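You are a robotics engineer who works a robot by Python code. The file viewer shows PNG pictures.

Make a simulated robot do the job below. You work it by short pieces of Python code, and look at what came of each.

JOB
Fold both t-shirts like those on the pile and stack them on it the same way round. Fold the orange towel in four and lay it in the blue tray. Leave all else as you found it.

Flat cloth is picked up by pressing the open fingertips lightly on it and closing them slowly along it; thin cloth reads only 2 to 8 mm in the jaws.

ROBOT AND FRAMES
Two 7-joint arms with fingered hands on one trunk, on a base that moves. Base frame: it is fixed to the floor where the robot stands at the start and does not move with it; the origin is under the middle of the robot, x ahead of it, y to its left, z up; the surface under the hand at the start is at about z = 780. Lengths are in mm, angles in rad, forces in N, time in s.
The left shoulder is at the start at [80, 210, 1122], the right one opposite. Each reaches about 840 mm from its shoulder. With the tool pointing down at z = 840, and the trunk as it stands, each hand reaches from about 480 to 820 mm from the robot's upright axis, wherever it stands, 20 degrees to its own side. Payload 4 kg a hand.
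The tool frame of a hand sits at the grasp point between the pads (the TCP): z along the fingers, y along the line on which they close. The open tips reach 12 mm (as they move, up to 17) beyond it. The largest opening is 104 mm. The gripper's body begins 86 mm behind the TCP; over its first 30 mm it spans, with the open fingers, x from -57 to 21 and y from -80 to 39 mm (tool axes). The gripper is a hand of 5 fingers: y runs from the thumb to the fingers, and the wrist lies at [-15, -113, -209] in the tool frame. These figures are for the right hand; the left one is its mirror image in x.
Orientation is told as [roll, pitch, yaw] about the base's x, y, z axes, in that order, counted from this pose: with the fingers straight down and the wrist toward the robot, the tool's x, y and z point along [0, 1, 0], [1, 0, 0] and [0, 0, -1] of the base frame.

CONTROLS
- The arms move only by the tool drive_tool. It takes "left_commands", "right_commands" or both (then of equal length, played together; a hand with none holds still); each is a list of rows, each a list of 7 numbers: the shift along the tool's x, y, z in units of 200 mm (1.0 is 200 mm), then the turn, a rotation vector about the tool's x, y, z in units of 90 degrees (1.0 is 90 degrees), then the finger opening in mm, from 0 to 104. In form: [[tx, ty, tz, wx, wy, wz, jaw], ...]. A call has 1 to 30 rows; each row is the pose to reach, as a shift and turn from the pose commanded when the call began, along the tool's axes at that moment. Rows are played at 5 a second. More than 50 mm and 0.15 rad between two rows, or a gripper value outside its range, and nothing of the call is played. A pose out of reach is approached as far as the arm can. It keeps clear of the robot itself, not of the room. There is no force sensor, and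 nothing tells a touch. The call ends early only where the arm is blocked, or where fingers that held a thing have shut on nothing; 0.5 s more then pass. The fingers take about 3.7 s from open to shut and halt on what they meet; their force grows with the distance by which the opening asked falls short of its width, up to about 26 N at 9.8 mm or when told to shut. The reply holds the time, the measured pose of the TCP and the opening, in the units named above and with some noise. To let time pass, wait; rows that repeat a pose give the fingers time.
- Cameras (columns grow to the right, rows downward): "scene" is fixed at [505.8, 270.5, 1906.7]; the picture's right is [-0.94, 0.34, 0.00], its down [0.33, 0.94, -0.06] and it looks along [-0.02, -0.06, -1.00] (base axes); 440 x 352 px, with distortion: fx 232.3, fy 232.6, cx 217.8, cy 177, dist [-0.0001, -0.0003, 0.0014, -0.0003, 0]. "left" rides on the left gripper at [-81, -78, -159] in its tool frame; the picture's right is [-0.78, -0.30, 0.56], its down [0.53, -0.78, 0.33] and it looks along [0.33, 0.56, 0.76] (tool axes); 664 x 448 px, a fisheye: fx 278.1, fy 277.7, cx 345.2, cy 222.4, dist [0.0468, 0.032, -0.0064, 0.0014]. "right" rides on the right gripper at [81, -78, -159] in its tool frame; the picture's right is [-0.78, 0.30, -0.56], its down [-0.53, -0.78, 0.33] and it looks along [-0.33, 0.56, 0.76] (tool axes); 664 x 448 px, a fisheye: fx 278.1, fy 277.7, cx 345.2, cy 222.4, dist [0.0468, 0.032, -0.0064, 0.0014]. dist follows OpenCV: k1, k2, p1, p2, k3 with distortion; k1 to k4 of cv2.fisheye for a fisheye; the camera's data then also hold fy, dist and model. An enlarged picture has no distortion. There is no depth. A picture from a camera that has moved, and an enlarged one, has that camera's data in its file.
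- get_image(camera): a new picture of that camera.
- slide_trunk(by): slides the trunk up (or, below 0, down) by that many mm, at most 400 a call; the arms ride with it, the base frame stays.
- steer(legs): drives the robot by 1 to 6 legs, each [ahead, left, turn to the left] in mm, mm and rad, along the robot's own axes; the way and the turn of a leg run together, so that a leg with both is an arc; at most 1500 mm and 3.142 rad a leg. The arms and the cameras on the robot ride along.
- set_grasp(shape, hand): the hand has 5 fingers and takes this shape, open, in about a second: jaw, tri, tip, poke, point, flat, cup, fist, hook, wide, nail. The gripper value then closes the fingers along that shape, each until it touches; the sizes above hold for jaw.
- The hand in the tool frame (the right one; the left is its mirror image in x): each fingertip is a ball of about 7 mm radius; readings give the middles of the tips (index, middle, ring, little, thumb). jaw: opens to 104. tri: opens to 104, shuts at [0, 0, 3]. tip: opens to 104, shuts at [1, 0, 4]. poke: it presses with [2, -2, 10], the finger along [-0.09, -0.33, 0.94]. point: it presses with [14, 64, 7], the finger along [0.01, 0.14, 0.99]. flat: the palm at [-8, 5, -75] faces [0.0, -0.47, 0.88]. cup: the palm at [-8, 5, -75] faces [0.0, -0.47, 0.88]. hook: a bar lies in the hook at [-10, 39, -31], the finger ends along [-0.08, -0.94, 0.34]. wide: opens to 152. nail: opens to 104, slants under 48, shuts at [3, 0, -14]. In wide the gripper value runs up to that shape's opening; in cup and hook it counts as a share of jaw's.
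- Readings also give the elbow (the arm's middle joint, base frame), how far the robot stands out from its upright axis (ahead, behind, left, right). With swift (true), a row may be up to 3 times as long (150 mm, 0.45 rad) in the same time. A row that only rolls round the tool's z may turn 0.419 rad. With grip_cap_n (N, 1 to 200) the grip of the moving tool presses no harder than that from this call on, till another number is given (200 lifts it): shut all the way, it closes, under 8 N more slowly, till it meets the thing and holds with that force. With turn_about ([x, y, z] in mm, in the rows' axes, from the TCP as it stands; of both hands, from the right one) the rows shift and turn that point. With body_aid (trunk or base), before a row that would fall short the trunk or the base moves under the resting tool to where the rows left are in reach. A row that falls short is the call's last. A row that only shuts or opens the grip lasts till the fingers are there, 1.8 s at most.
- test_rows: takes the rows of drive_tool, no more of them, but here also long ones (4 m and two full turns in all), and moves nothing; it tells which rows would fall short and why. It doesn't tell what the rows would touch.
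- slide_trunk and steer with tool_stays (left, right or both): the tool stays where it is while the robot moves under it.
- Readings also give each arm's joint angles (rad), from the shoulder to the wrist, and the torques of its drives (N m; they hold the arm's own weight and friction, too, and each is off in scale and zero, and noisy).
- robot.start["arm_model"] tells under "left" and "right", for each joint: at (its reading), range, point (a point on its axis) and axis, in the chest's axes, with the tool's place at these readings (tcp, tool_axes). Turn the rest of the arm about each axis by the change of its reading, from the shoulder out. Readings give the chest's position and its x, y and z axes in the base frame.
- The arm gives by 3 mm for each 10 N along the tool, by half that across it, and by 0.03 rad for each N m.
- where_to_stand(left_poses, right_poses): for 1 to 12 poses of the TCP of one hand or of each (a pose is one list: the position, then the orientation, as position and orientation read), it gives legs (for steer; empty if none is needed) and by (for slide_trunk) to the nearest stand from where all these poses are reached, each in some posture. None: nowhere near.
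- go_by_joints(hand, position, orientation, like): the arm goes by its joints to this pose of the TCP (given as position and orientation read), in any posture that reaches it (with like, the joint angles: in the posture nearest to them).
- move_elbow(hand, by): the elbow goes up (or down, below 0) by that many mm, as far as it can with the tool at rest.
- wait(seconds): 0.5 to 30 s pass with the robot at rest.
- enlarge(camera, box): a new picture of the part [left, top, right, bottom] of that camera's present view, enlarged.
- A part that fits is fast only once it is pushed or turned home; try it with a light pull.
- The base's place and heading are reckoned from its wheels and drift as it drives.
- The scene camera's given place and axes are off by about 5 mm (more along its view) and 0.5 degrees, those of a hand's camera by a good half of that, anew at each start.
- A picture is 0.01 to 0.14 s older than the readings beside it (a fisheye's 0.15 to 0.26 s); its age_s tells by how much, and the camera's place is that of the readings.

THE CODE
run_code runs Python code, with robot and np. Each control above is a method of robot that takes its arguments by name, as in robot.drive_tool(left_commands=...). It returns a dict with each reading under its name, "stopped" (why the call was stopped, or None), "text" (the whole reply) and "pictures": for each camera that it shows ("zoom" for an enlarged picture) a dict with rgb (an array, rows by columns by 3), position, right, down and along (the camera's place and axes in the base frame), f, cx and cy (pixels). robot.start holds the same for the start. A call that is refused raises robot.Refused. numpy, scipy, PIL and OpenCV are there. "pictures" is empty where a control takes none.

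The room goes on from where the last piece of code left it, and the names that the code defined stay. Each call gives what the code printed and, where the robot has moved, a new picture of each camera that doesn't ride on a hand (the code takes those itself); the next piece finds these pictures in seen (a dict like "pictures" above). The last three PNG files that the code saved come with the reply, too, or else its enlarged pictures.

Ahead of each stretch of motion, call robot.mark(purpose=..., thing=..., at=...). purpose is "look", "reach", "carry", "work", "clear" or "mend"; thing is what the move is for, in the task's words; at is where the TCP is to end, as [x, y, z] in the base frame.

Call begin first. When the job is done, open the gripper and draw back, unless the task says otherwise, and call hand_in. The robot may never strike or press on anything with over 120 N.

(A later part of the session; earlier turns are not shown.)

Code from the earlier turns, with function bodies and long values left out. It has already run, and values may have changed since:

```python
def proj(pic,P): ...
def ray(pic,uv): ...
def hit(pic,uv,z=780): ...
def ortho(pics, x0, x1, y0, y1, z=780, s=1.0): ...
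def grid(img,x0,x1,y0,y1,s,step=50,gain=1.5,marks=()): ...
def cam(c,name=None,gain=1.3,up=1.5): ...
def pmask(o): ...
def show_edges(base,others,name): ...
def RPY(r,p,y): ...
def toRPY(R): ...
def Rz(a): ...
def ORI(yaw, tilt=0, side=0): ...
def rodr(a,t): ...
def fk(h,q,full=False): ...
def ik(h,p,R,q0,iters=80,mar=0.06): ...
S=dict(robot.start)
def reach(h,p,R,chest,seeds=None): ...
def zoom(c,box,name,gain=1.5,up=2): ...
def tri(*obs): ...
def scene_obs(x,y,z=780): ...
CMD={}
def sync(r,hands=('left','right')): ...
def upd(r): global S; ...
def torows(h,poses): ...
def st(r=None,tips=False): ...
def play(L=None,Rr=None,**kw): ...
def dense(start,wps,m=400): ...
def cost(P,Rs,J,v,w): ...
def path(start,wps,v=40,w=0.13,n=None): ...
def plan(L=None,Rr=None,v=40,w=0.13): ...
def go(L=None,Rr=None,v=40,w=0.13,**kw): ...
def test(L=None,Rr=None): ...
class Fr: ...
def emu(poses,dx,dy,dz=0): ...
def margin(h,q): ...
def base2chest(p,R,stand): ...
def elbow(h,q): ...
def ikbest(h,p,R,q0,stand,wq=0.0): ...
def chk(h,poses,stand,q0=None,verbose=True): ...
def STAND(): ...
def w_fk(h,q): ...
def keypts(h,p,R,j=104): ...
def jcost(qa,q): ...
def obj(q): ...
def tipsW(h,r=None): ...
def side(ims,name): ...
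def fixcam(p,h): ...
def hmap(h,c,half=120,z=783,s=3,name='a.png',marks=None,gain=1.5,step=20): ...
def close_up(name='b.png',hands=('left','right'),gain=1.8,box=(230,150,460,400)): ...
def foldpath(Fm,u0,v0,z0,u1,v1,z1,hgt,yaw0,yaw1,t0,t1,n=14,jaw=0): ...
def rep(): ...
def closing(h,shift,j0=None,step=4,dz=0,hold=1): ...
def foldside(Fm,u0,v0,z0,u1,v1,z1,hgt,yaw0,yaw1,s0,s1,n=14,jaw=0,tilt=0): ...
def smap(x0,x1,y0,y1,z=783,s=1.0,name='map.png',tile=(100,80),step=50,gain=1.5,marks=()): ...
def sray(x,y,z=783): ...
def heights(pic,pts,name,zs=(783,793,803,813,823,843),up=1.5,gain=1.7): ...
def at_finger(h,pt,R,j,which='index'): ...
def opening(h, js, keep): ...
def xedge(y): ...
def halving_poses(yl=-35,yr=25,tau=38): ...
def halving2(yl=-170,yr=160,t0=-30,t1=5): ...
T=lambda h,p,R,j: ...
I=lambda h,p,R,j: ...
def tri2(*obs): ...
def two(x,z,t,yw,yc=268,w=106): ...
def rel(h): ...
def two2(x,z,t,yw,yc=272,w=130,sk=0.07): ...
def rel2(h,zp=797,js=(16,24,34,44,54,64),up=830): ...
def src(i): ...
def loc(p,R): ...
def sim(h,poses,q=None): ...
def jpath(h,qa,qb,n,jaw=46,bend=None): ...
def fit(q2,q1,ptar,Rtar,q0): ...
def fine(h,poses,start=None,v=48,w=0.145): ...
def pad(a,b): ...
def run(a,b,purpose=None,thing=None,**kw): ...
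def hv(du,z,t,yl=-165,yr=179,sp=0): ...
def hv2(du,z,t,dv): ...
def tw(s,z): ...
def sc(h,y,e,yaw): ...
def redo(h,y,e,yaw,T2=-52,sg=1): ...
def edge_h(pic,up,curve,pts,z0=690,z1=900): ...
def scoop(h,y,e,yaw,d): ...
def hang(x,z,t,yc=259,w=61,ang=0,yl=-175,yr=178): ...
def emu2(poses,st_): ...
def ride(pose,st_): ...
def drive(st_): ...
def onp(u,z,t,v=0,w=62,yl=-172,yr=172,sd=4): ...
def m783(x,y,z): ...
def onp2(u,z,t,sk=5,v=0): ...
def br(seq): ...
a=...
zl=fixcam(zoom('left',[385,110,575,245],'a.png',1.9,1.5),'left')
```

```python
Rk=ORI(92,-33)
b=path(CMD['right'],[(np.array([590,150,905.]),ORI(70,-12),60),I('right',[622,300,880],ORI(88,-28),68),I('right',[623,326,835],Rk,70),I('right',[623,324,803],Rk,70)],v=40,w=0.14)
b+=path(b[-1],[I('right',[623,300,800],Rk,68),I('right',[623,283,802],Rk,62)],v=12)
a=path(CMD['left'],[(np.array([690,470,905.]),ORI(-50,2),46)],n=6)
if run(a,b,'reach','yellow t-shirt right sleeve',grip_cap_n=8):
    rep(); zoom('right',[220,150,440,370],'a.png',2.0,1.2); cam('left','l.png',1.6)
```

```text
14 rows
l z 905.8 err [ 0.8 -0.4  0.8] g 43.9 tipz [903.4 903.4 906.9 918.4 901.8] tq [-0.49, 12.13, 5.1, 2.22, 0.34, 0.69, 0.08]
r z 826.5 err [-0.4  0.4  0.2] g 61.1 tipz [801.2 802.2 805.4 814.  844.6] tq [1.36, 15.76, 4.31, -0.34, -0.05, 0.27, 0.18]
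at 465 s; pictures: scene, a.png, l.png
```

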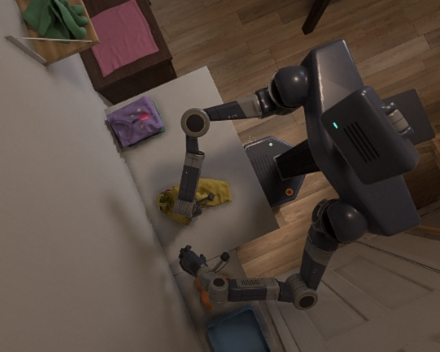

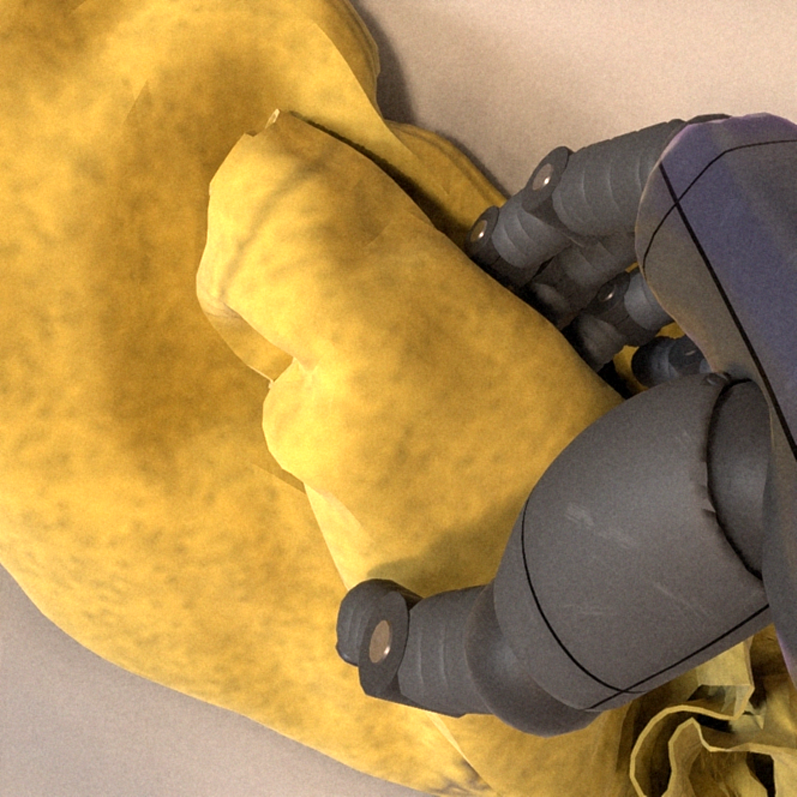

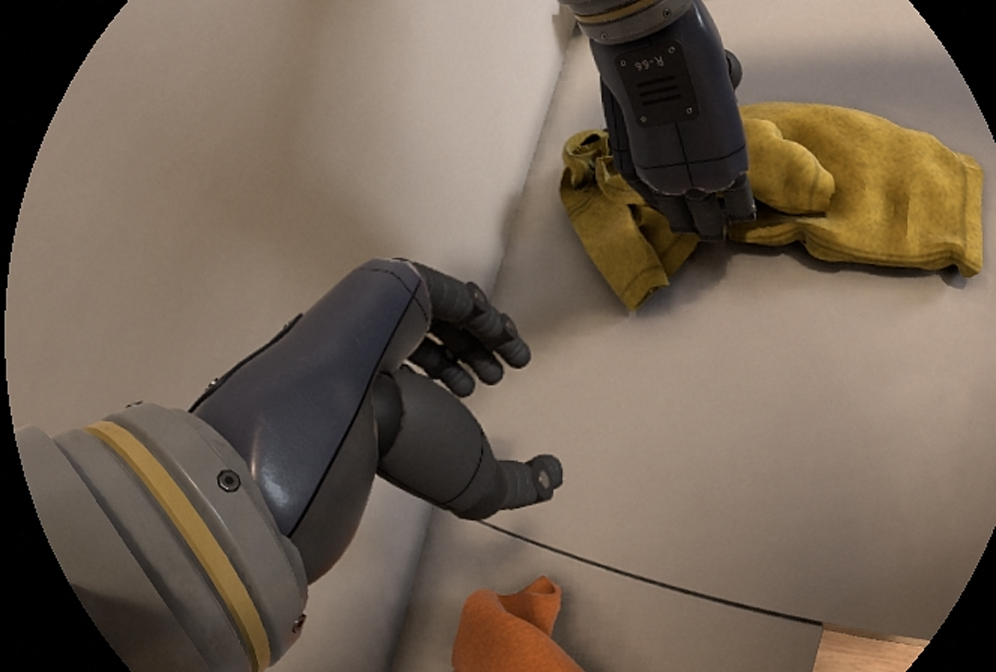

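```python
b=[]
for k,j in enumerate((54,46,38,30,22,14,7,0,0)):
    p,R,_=I('right',[623,281-0.5*k,806+min(k,4)*3],Rk,max(j,4)); b.append((p,R,j))
if run(None,b,None,grip_cap_n=8):
    rep()
    b=path(CMD['right'],[(np.array([632,250,855.]),ORI(94,-22),0),(np.array([640,205,895.]),ORI(99,-6),0),(np.array([655,135,905.]),ORI(107,10),0),(np.array([675,65,870.]),ORI(116,25),0)],v=24,w=0.12)
    if run(None,b,'work','yellow t-shirt'):
        rep(); cam('left','l.png',1.6); cam('right','r.png',1.6); o,_=smap(380,880,-50,450,s=1.8)
```

```text
9 rows
l z 905.3 err [ 0.2 -0.6  0.3] g 43.9 tipz [902.9 902.9 906.4 917.9 901.3] tq [-0.39, 11.7, 5.14, 2.06, 0.37, 0.74, 0.01]
r z 827.0 err [0.  0.1 0.5] g 19.5 tipz [818.4 815.1 819.5 829.1 831.8] tq [1.19, 15.7, 4.28, -0.38, 0.04, 0.21, 0.15]
NOT PLAYED right hand would fall short: row 11 (row 11: joint 4, 6 at its end (1 is at the shoulder); short by 11.0 mm and 0.035 rad; no clear posture reaches the last pose from here; it does with the base 100.0 mm ahead and 0.0 to the left; it does with the tool turned by [-0.087, -0.227, -0.07] rad about the base axes; with body_aid the robot looks for a place from which the rows are in reach)
at 467 s; pictures: scene
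```

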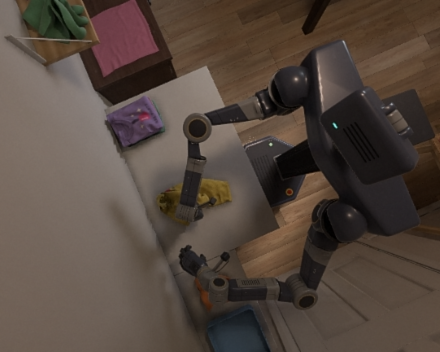

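```python
b=path(CMD['right'],[(np.array([630,250,855.]),ORI(93,-22),0),(np.array([633,205,895.]),ORI(95,-6),0),(np.array([638,135,905.]),ORI(98,10),0),(np.array([642,65,870.]),ORI(101,24),0)],v=24,w=0.12)
if run(None,b,'work','yellow t-shirt'):
    rep(); cam('left','l.png',1.6); cam('right','r.png',1.6); o,_=smap(380,880,-50,450,s=1.8)
```

```text
11 rows
l z 905.5 err [ 0.2 -1.6  0.5] g 43.9 tipz [903.1 903.1 906.6 918.1 901.5] tq [-0.4, 11.83, 5.12, 1.62, 0.35, 0.75, 0.03]
r z 870.4 err [-0.1 -0.5  0.4] g 6.5 tipz [870.1 870.8 871.8 885.1 867.4] tq [0.84, 15.11, 4.21, 2.26, 1.11, -0.13, 0.2]
at 472 s; pictures: scene, l.png, r.png, map.png
```

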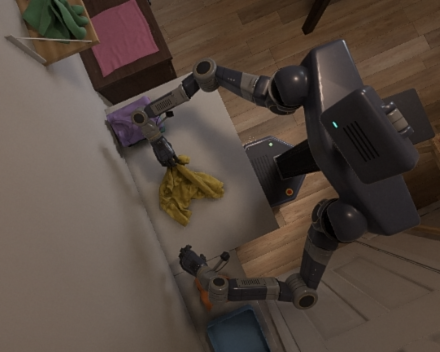

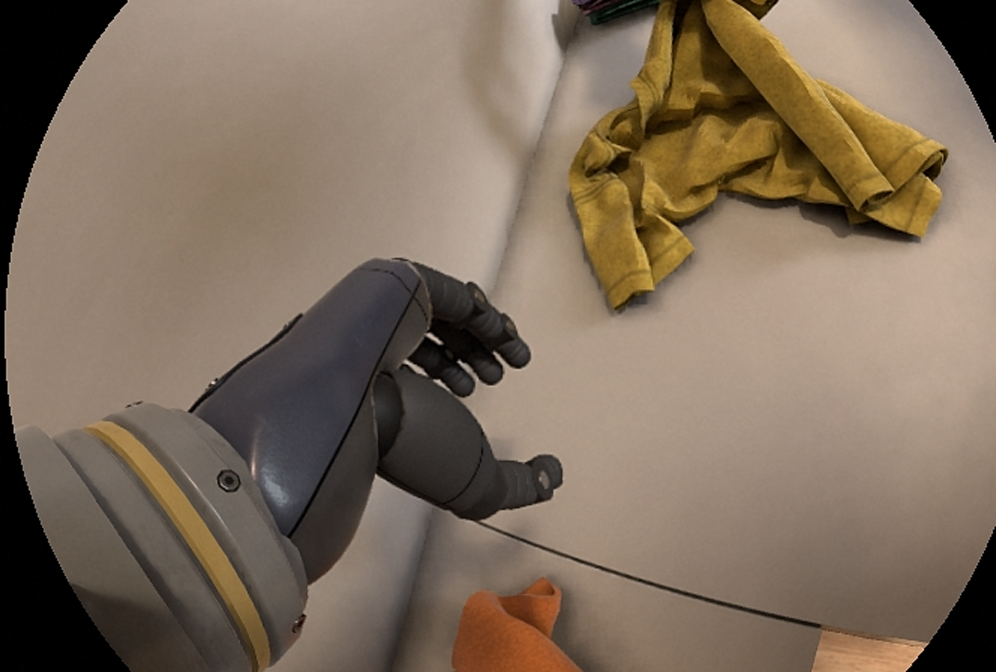

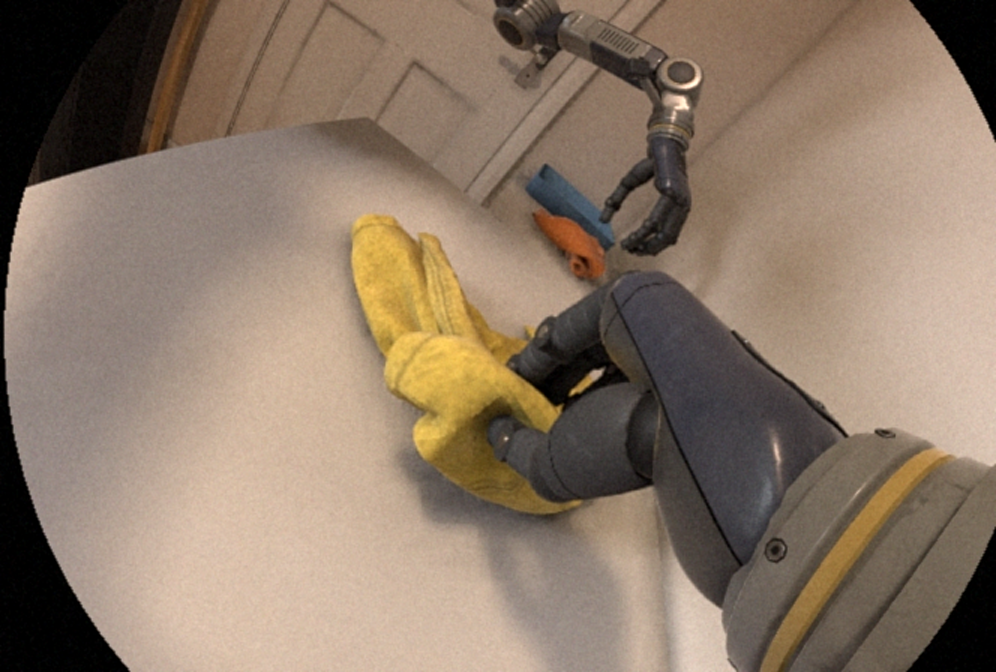

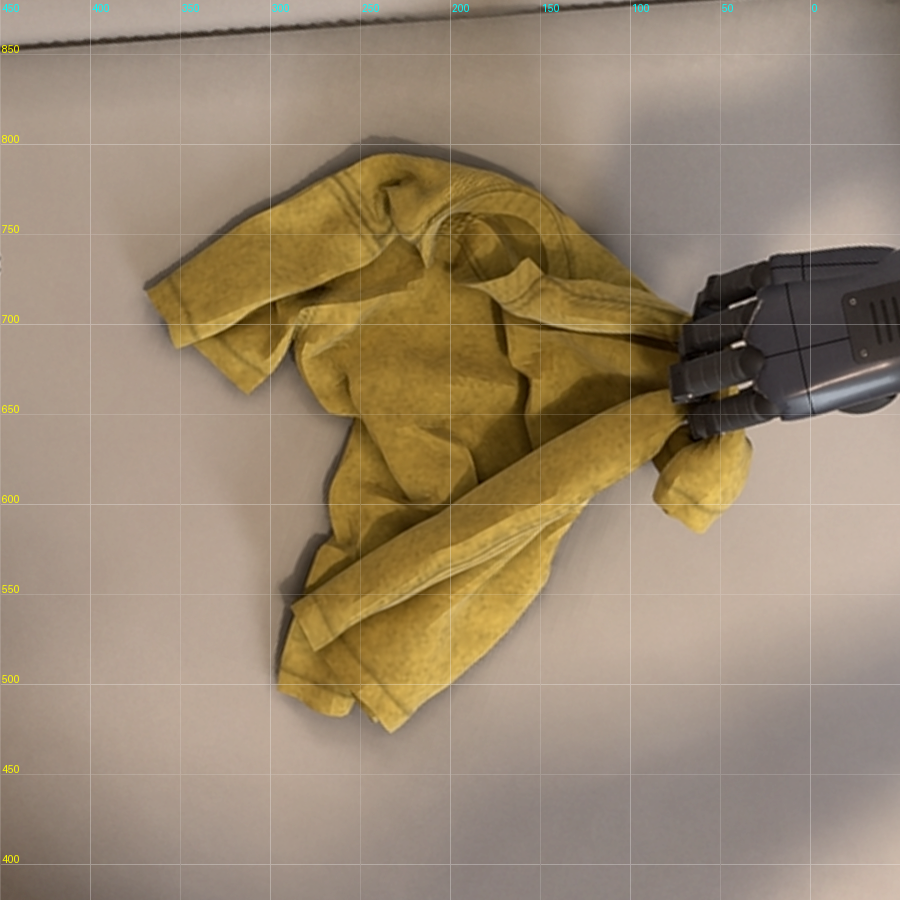

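```python
Pp=np.array([728,327,791.]); Ry=ORI(-58,0)
a=path(CMD['left'],[(Pp+[-10,40,70],ORI(-56,1),44),(Pp+[0,0,28],Ry,42),(Pp+[0,0,7],Ry,42)],v=35)+[(Pp,Ry,42)]
if run(a,None,'reach','yellow t-shirt left sleeve',grip_cap_n=8):
    rep(); play(closing('left',[0,0,0]),None,grip_cap_n=8); rep()
    a,b=plan([(np.array([715,340,840.]),ORI(-62,4),0),(np.array([640,410,1000.]),ORI(-78,18),0),(np.array([520,432,1150.]),ORI(-90,28),0),(np.array([450,434,1215.]),ORI(-98,30),0)],
             [(np.array([640,65,890.]),ORI(101,24),0),(np.array([610,70,1010.]),ORI(104,24),0),(np.array([530,78,1150.]),ORI(112,26),0),(np.array([470,80,1215.]),ORI(118,26),0)],v=32)
    if run(a,b,'work','yellow t-shirt'):
        st(); cam('left','l.png',1.6); cam('right','r.png',1.6); o,_=smap(250,700,-150,650,s=1.2)
```

```text
7 rows
l z 794.3 err [ 0.6 -2.8  3.3] g 41.3 tipz [789.6 790.  794.8 806.  791.6] tq [-0.26, 10.99, 3.3, 1.06, -0.24, 0.49, -0.11]
r z 870.5 err [-0.4 -0.2  0.5] g 6.5 tipz [870.2 871.  871.9 885.3 867.5] tq [0.67, 14.15, 4.36, 2.06, 1.17, -0.26, 0.12]
l z 793.9 err [ 0.8 -3.1  2.9] g 9.4 tipz [790.9 791.7 793.8 806.  793. ] tq [0.12, 11.35, 2.73, 1.48, -0.18, 0.02, -0.05]
r z 870.3 err [-0.1 -0.2  0.3] g 6.5 tipz [870.  870.7 871.7 885.  867.3] tq [1.16, 14.57, 4.32, 2.36, 1.14, -0.17, 0.16]
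17 rows
left [ 449.1  434.2 1215.3] rpy [ -0.3 -30.1 -97.7] grip 7.3 err [-0.9  0.2  0.3] q [ 1.07  1.41 -0.68  1.65  2.52 -1.7  -0.65] elb [ 328.  730. 1106.]
right [ 468.3   80.6 1215.4] rpy [ 1.000e-01 -2.600e+01  1.179e+02] grip 6.5 err [-1.7  0.6  0.4] q [ 0.97  1.68 -1.    1.39  2.77 -1.85 -1.06] elb [ 352. -211. 1191.]
t 483.4 base [117.9, 256.9, -0.0] chest [120.6, 256.1, 1167.9] stopped None
at 485 s; pictures: scene, l.png, r.png, map.png
```

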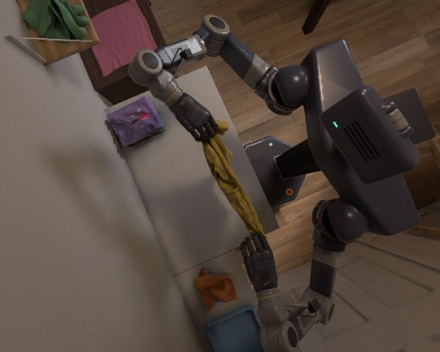

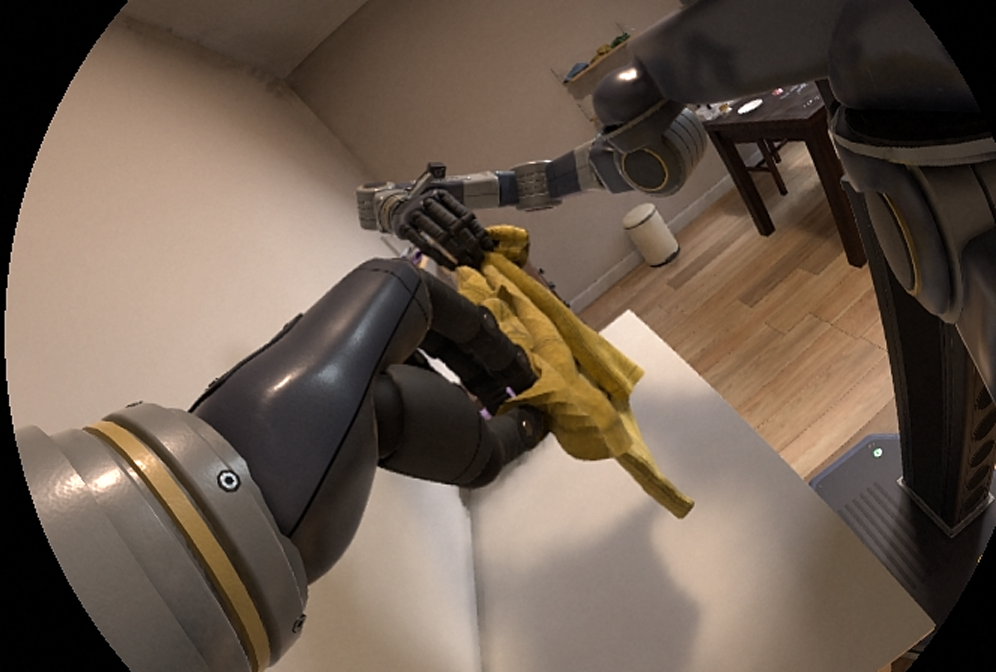

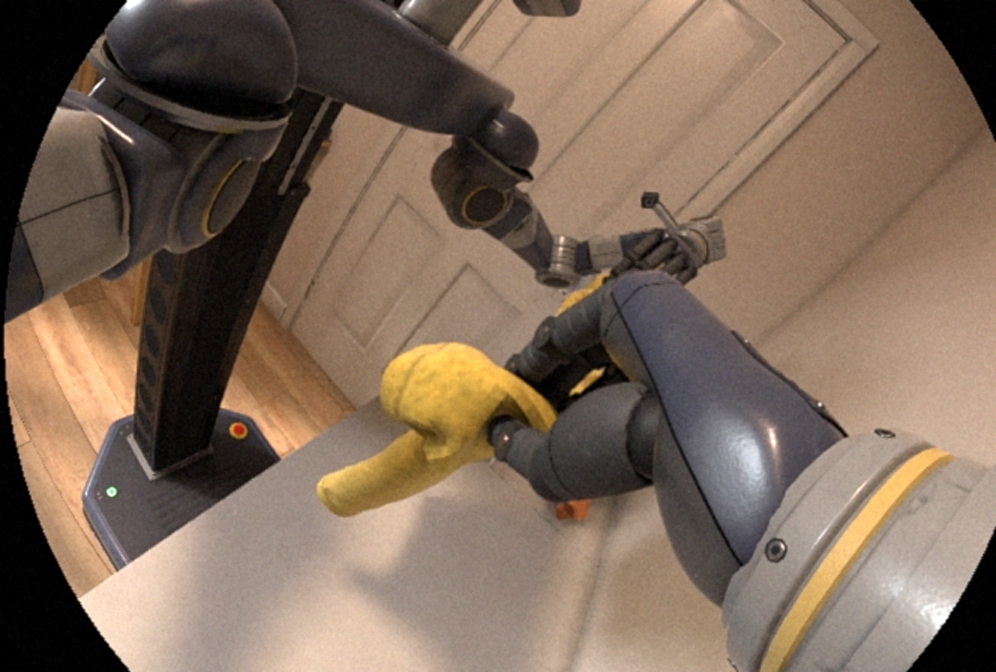

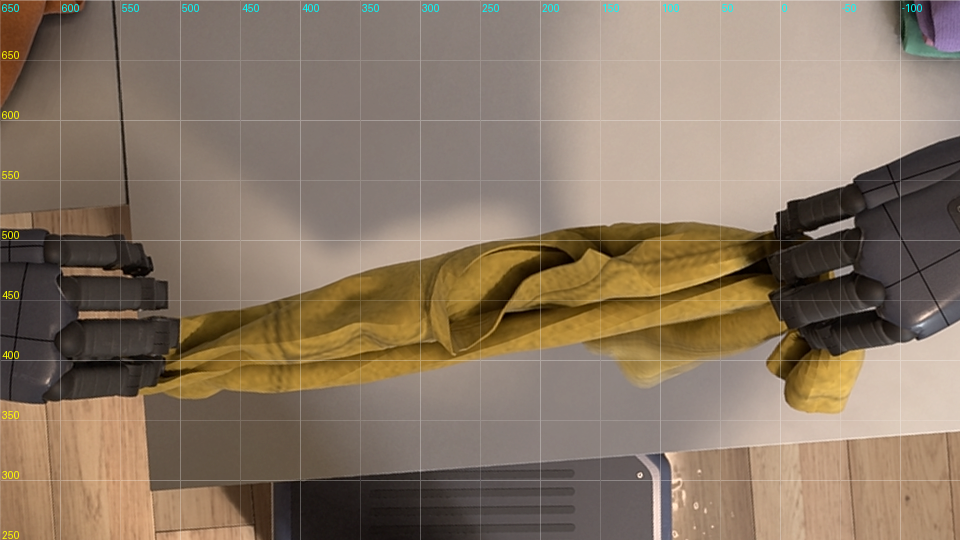

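```python
import inspect
print(S if not isinstance(S,dict) else list(S.keys()))
try: rep()
except Exception as e: print('rep',e)
```

```text
['stopped', 'text', 't', 'left_position', 'left_orientation', 'left_grip_width', 'left_shape', 'left_fingertips', 'left_joint angles', 'left_joint torques', 'left_elbow', 'right_position', 'right_orientation', 'right_grip_width', 'right_shape', 'right_fingertips', 'right_joint angles', 'right_joint torques', 'right_elbow', 'trunk travel left (down, up)', 'robot x, y, heading', 'stands out', 'chest position', 'chest axes', 'pictures', 'arm_model', "left joints allow a turn about the tool's z of", "right joints allow a turn about the tool's z of", 'stopped in row 2 (left hand)', 'stopped in row 7 (right hand)']
l z 1215.3 err [-0.9  0.2  0.3] g 7.3 tipz [1217.8 1216.8 1217.4 1228.3 1212.2] tq [-0.01, 9.75, 3.69, -1.16, 0.74, 0.87, 0.02]
r z 1215.4 err [-1.7  0.6  0.4] g 6.5 tipz [1215.5 1216.1 1216.9 1230.1 1212.2] tq [1.47, 11.68, 4.68, -0.7, 1.03, 0.66, 0.2]
at 485 s; pictures: none, as the robot has not moved
```

```python
import re
n=0
hits=[]
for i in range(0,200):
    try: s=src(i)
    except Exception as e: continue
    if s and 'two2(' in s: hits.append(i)
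print(hits)
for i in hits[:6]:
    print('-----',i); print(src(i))
cam('left','l.png'); cam('right','r.png'); zoom('scene',[150,100,310,228],'z.png',up=1.5)
```

```text
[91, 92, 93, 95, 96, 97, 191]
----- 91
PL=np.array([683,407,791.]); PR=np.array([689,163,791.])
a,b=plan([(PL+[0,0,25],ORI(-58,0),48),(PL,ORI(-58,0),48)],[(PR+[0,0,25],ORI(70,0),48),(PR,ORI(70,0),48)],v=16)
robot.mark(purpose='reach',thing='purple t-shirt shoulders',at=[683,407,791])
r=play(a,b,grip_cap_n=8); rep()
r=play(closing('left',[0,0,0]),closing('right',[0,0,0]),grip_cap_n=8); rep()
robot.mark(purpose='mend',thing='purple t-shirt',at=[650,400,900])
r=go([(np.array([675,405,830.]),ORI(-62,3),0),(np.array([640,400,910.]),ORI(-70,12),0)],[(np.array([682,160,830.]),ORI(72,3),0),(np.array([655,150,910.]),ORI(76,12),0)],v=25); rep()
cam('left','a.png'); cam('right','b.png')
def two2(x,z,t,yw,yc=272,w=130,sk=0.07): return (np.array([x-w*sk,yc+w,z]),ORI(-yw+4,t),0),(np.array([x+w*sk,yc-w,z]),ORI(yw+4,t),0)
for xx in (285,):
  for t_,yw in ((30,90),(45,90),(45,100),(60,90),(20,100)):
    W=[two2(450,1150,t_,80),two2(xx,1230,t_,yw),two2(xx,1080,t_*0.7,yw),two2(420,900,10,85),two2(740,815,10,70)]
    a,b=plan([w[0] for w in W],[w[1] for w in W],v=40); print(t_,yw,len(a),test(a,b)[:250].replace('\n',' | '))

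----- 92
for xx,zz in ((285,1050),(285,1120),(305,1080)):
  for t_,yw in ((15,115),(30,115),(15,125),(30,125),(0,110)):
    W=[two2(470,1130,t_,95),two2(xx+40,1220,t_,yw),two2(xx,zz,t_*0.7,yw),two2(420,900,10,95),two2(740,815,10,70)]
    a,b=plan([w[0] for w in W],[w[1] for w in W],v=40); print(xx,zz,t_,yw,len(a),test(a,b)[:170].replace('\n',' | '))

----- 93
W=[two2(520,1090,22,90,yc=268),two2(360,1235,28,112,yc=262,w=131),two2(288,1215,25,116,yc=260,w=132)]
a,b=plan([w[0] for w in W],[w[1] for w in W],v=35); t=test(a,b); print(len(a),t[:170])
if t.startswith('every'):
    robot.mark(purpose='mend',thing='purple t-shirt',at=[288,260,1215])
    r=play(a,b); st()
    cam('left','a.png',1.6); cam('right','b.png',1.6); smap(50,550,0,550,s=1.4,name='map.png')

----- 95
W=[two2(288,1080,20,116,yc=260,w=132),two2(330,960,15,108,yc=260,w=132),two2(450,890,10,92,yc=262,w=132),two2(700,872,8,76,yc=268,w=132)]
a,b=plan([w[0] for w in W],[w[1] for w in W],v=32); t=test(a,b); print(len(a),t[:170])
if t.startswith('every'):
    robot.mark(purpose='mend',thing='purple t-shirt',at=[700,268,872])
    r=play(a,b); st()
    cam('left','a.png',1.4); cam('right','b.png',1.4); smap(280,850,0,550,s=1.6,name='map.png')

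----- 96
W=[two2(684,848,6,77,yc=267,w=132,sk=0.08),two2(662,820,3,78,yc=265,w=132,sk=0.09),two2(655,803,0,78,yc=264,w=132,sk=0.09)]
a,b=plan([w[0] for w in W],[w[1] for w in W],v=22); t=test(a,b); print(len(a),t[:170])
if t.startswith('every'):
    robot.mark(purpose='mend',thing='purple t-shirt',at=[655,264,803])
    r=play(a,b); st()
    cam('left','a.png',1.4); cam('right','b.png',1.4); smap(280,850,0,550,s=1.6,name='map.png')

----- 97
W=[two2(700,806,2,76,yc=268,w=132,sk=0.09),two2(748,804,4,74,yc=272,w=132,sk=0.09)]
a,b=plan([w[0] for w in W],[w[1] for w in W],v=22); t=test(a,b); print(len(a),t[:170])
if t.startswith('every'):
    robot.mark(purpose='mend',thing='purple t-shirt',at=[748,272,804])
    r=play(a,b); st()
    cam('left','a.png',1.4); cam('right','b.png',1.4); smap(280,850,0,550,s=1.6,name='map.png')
at 485 s; pictures: l.png, r.png, z.png
```

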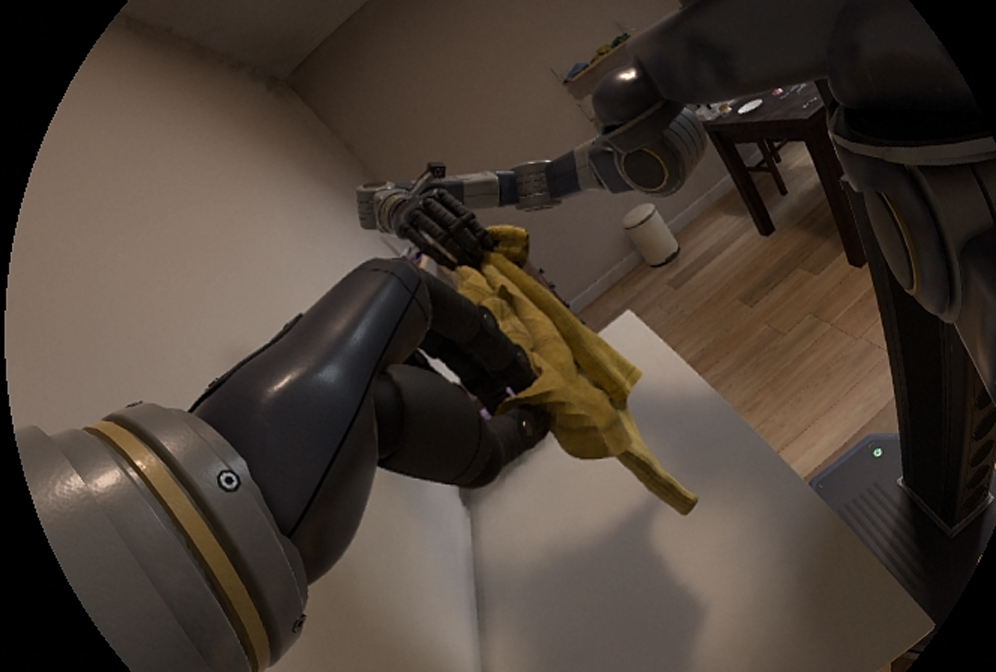

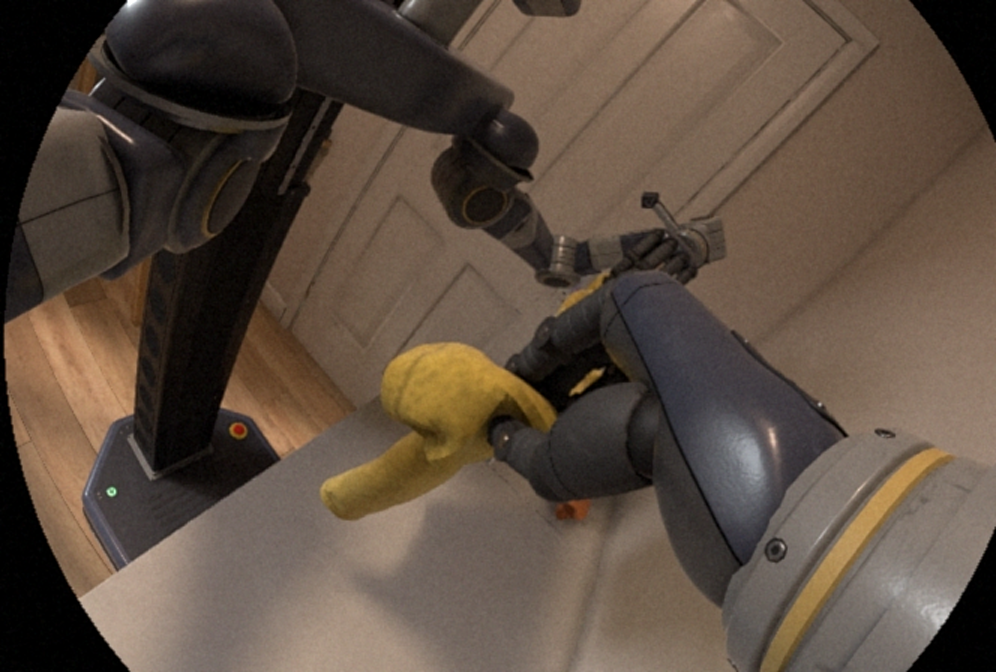

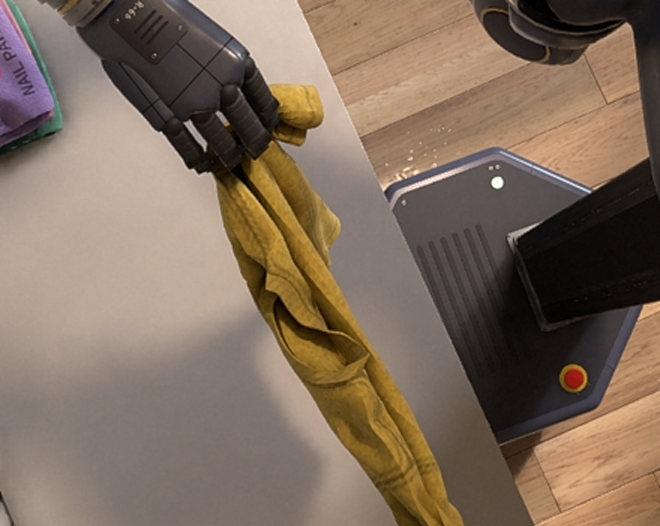

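```python
for yw0 in (116,122):
  W=[two2(360,1215,27,112,yc=258,w=177),two2(288,1190,25,yw0,yc=260,w=177),two2(288,1060,20,yw0,yc=260,w=177),two2(330,950,15,108,yc=260,w=177),two2(450,885,10,92,yc=262,w=177),two2(640,860,8,80,yc=266,w=177),two2(700,806,2,78,yc=268,w=177)]
  a,b=plan([w[0] for w in W],[w[1] for w in W],v=35); a=fine('left',a); b=fine('right',b); 
  print(len(a),len(b)); 
  print(test(a[:30],b[:30])[:300])
```

```text
25 25
left hand would fall short: row 6, 7, 8, 9, 10, 11 (row 6: the arm would meet the robot's body; short by 27.0 mm and 0.035 rad; another posture of the arm reaches the last pose; with body_aid the robot looks for a place from which the rows are in reach)
left fingertips at the last pose, as now bent 
25 25
left hand would fall short: row 6, 7, 8, 9, 10, 11 (row 6: the arm would meet the robot's body; short by 29.0 mm and 0.052 rad; another posture of the arm reaches the last pose; with body_aid the robot looks for a place from which the rows are in reach)
left fingertips at the last pose, as now bent
at 485 s; pictures: scene
```

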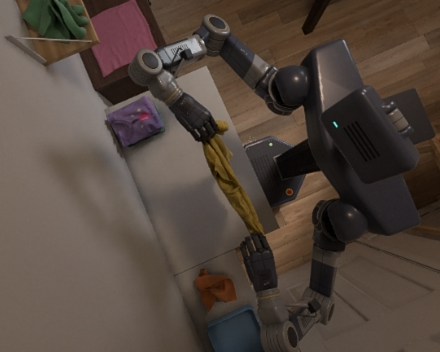

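```python
for xx,yw0,tt in ((288,105,25),(288,95,25),(288,110,10),(288,110,40),(300,110,25),(288,130,25)):
  W=[two2(360,1215,27,105,yc=258,w=177),two2(xx,1190,tt,yw0,yc=260,w=177),two2(xx,1060,tt*0.8,yw0,yc=260,w=177),two2(330,950,15,min(108,yw0),yc=260,w=177),two2(450,885,10,92,yc=262,w=177),two2(640,860,8,80,yc=266,w=177),two2(700,806,2,78,yc=268,w=177)]
  a,b=plan([w[0] for w in W],[w[1] for w in W],v=35); a=fine('left',a); b=fine('right',b); 
  print(xx,yw0,tt,len(a),test(a[:30],b[:30])[:200].replace('\n',' | '))
```

```text
288 105 25 25 left hand would fall short: row 6, 7, 8, 9, 10, 11, 12, 13 (row 6: the arm would meet the robot's body; short by 22.0 mm and 0.017 rad; another posture of the arm reaches the last pose; with body_aid 
288 95 25 25 left hand would fall short: row 6, 7, 8, 9, 10, 11, 12, 13, 14 (row 6: the arm would meet the robot's body; short by 25.0 mm and 0.052 rad; another posture of the arm reaches the last pose; with body_
288 110 10 25 left hand would fall short: row 6, 7, 8, 9, 10, 11, 12, 13 (row 6: the arm would meet the robot's body; short by 13.0 mm and 0.052 rad; another posture of the arm reaches the last pose; with body_aid 
288 110 40 25 left hand would fall short: row 6, 7, 8, 9, 10, 11, 12 (row 6: the arm would meet the robot's body; short by 25.0 mm and 0.035 rad; another posture of the arm reaches the last pose; with body_aid the 
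300 110 25 24 every row is in reach | left fingertips at the last pose, as now bent (base frame): [[685.0, 434.0, 804.0], [701.0, 439.0, 804.0], [716.0, 448.0, 807.0], [731.0, 450.0, 819.0], [686.0, 449.0, 805.0]] | ri
288 130 25 26 left hand would fall short: row 6, 7, 8, 9, 10, 11, 12 (row 6: the arm would meet the robot's body; short by 7.0 mm and 0.052 rad; another posture of the arm reaches the last pose; with body_aid the r
at 485 s; pictures: scene
```

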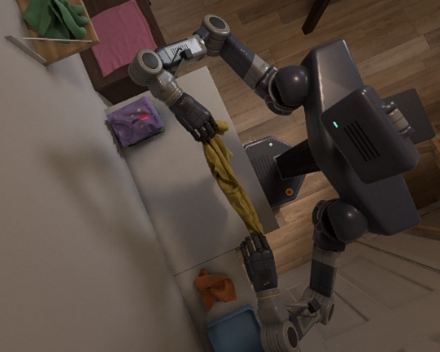

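```python
robot.mark(purpose='work',thing='yellow t-shirt',at=[268,260,1190])
drive((80,257,0))
W=[two2(340,1215,27,106,yc=258,w=177),two2(268,1190,25,110,yc=260,w=177)]
a,b=plan([w[0] for w in W],[w[1] for w in W],v=28)
if run(a,b):
    rep(); cam('left','l.png'); cam('right','r.png'); zoom('scene',[170,100,330,228],'z.png',up=1.5)
```

```text
base [82.3, 253.7, 0.0] None
6 rows
l z 1189.3 err [ 2.2 -0.6 -0.7] g 7.3 tipz [1190.8 1190.  1191.1 1202.5 1186.5] tq [-0.3, 8.09, 2.26, -3.16, 0.6, 0.95, 0.07]
r z 1189.7 err [ 2.3 -0.3 -0.3] g 6.5 tipz [1189.6 1190.3 1191.2 1204.5 1186.6] tq [1.35, 9.17, 3.22, -2.2, 0.88, 0.85, 0.19]
at 490 s; pictures: scene, l.png, r.png, z.png
```

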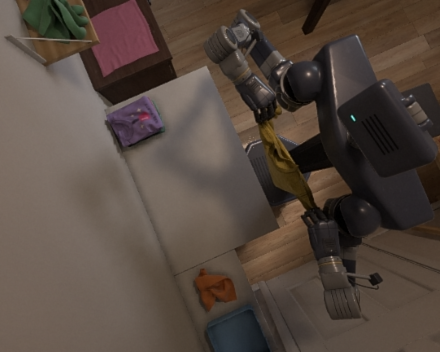

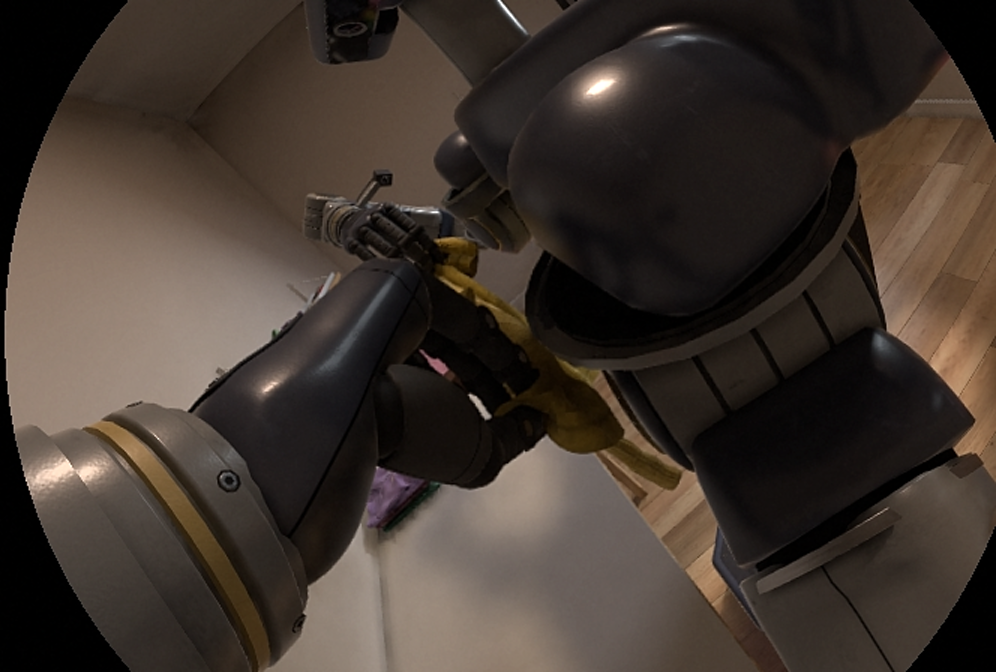

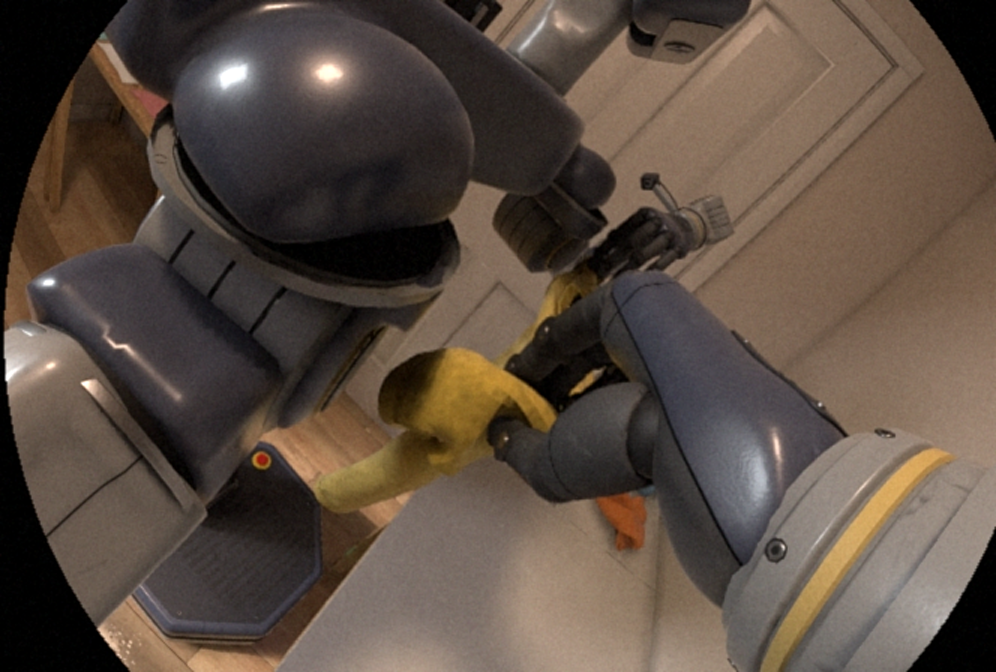

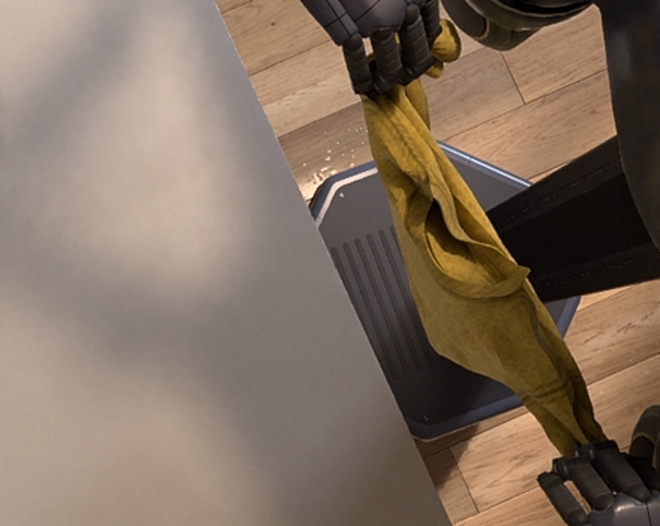

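```python
W=[two2(268,1060,20,110,yc=260,w=177),two2(320,945,15,106,yc=260,w=177),two2(450,885,10,92,yc=262,w=177),two2(660,862,8,80,yc=266,w=177)]
a,b=plan([w[0] for w in W],[w[1] for w in W],v=32)
if run(a,b,'work','yellow t-shirt'):
    rep(); cam('left','l.png'); cam('right','r.png'); smap(250,850,-30,560,s=1.5,name='map.png')
```

```text
20 rows
l z 860.3 err [ 2.9  0.1 -1.7] g 7.3 tipz [858.9 858.3 860.8 872.6 859.3] tq [-0.16, 13.33, 4.75, 2.61, 0.71, 0.32, -0.01]
r z 860.3 err [ 1.7 -0.1 -1.7] g 6.5 tipz [856.9 858.3 860.4 874.  858.8] tq [1.85, 14.84, 4.31, 3.71, 0.73, 0.27, 0.19]
at 497 s; pictures: scene, l.png, r.png, map.png
```

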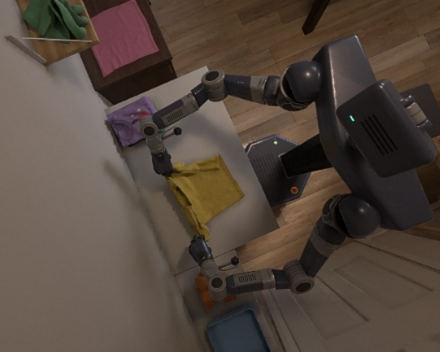

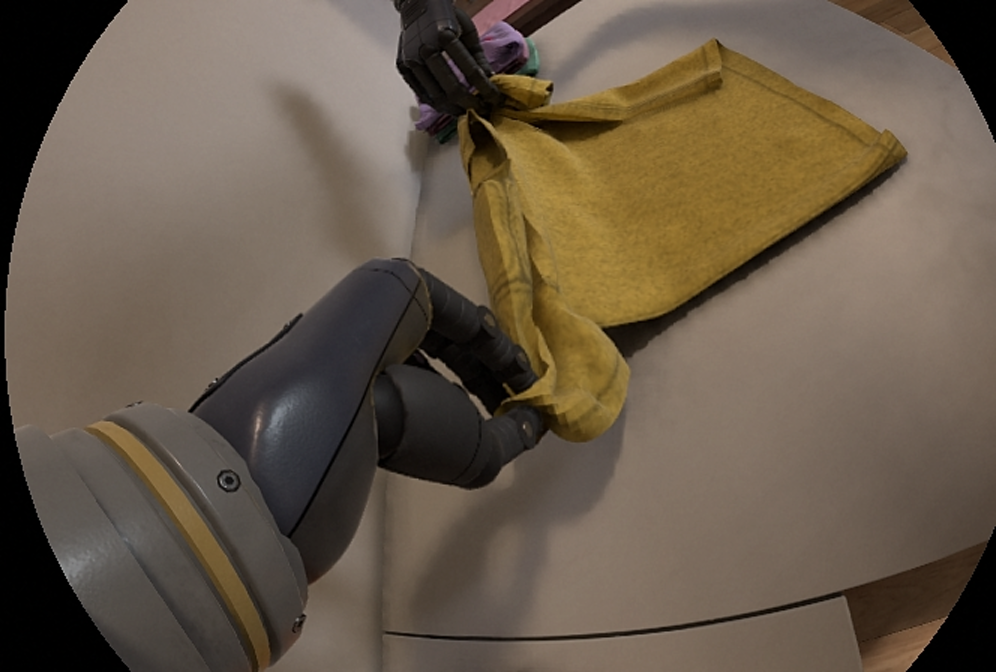

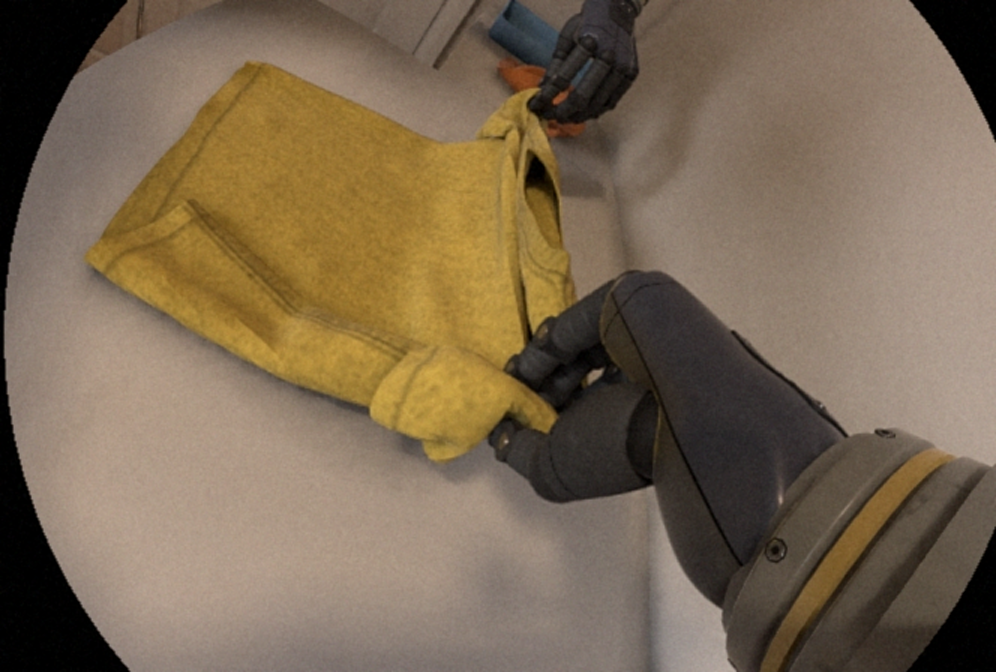

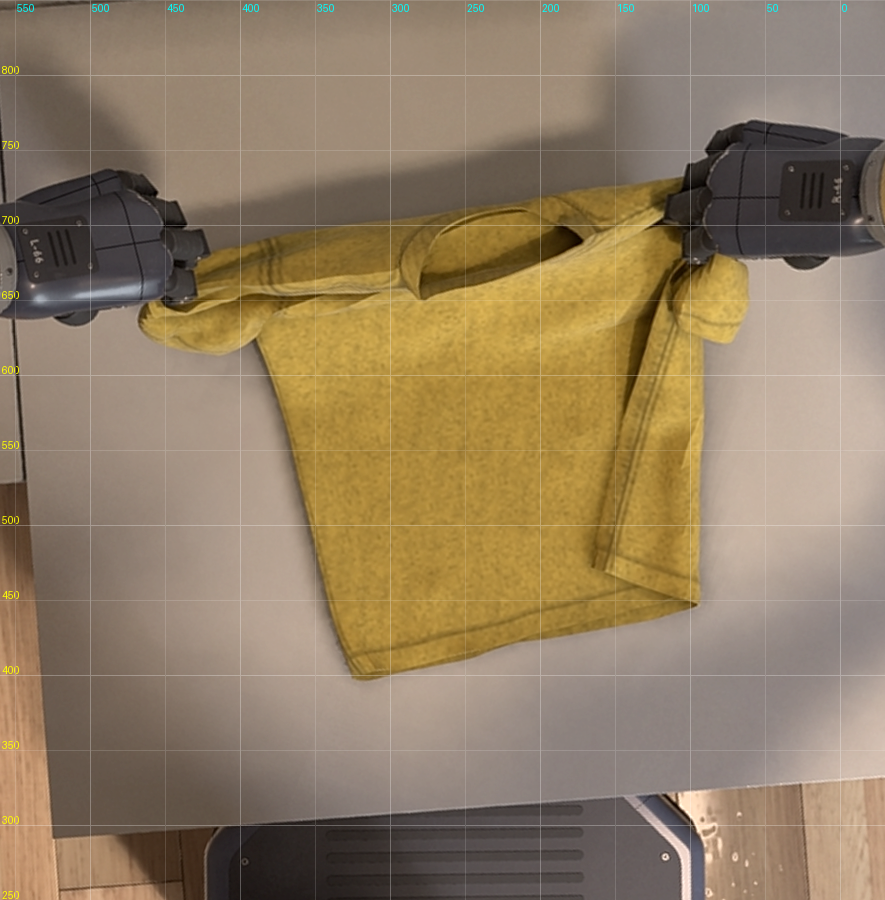

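```python
zoom('left',[270,30,450,310],'l.png',1.4,1.5); zoom('right',[230,40,420,320],'r.png',1.3,1.5); smap(560,780,30,500,z=850,s=2.4,name='map.png')
```

```text
at 497 s; pictures: l.png, r.png, map.png
```

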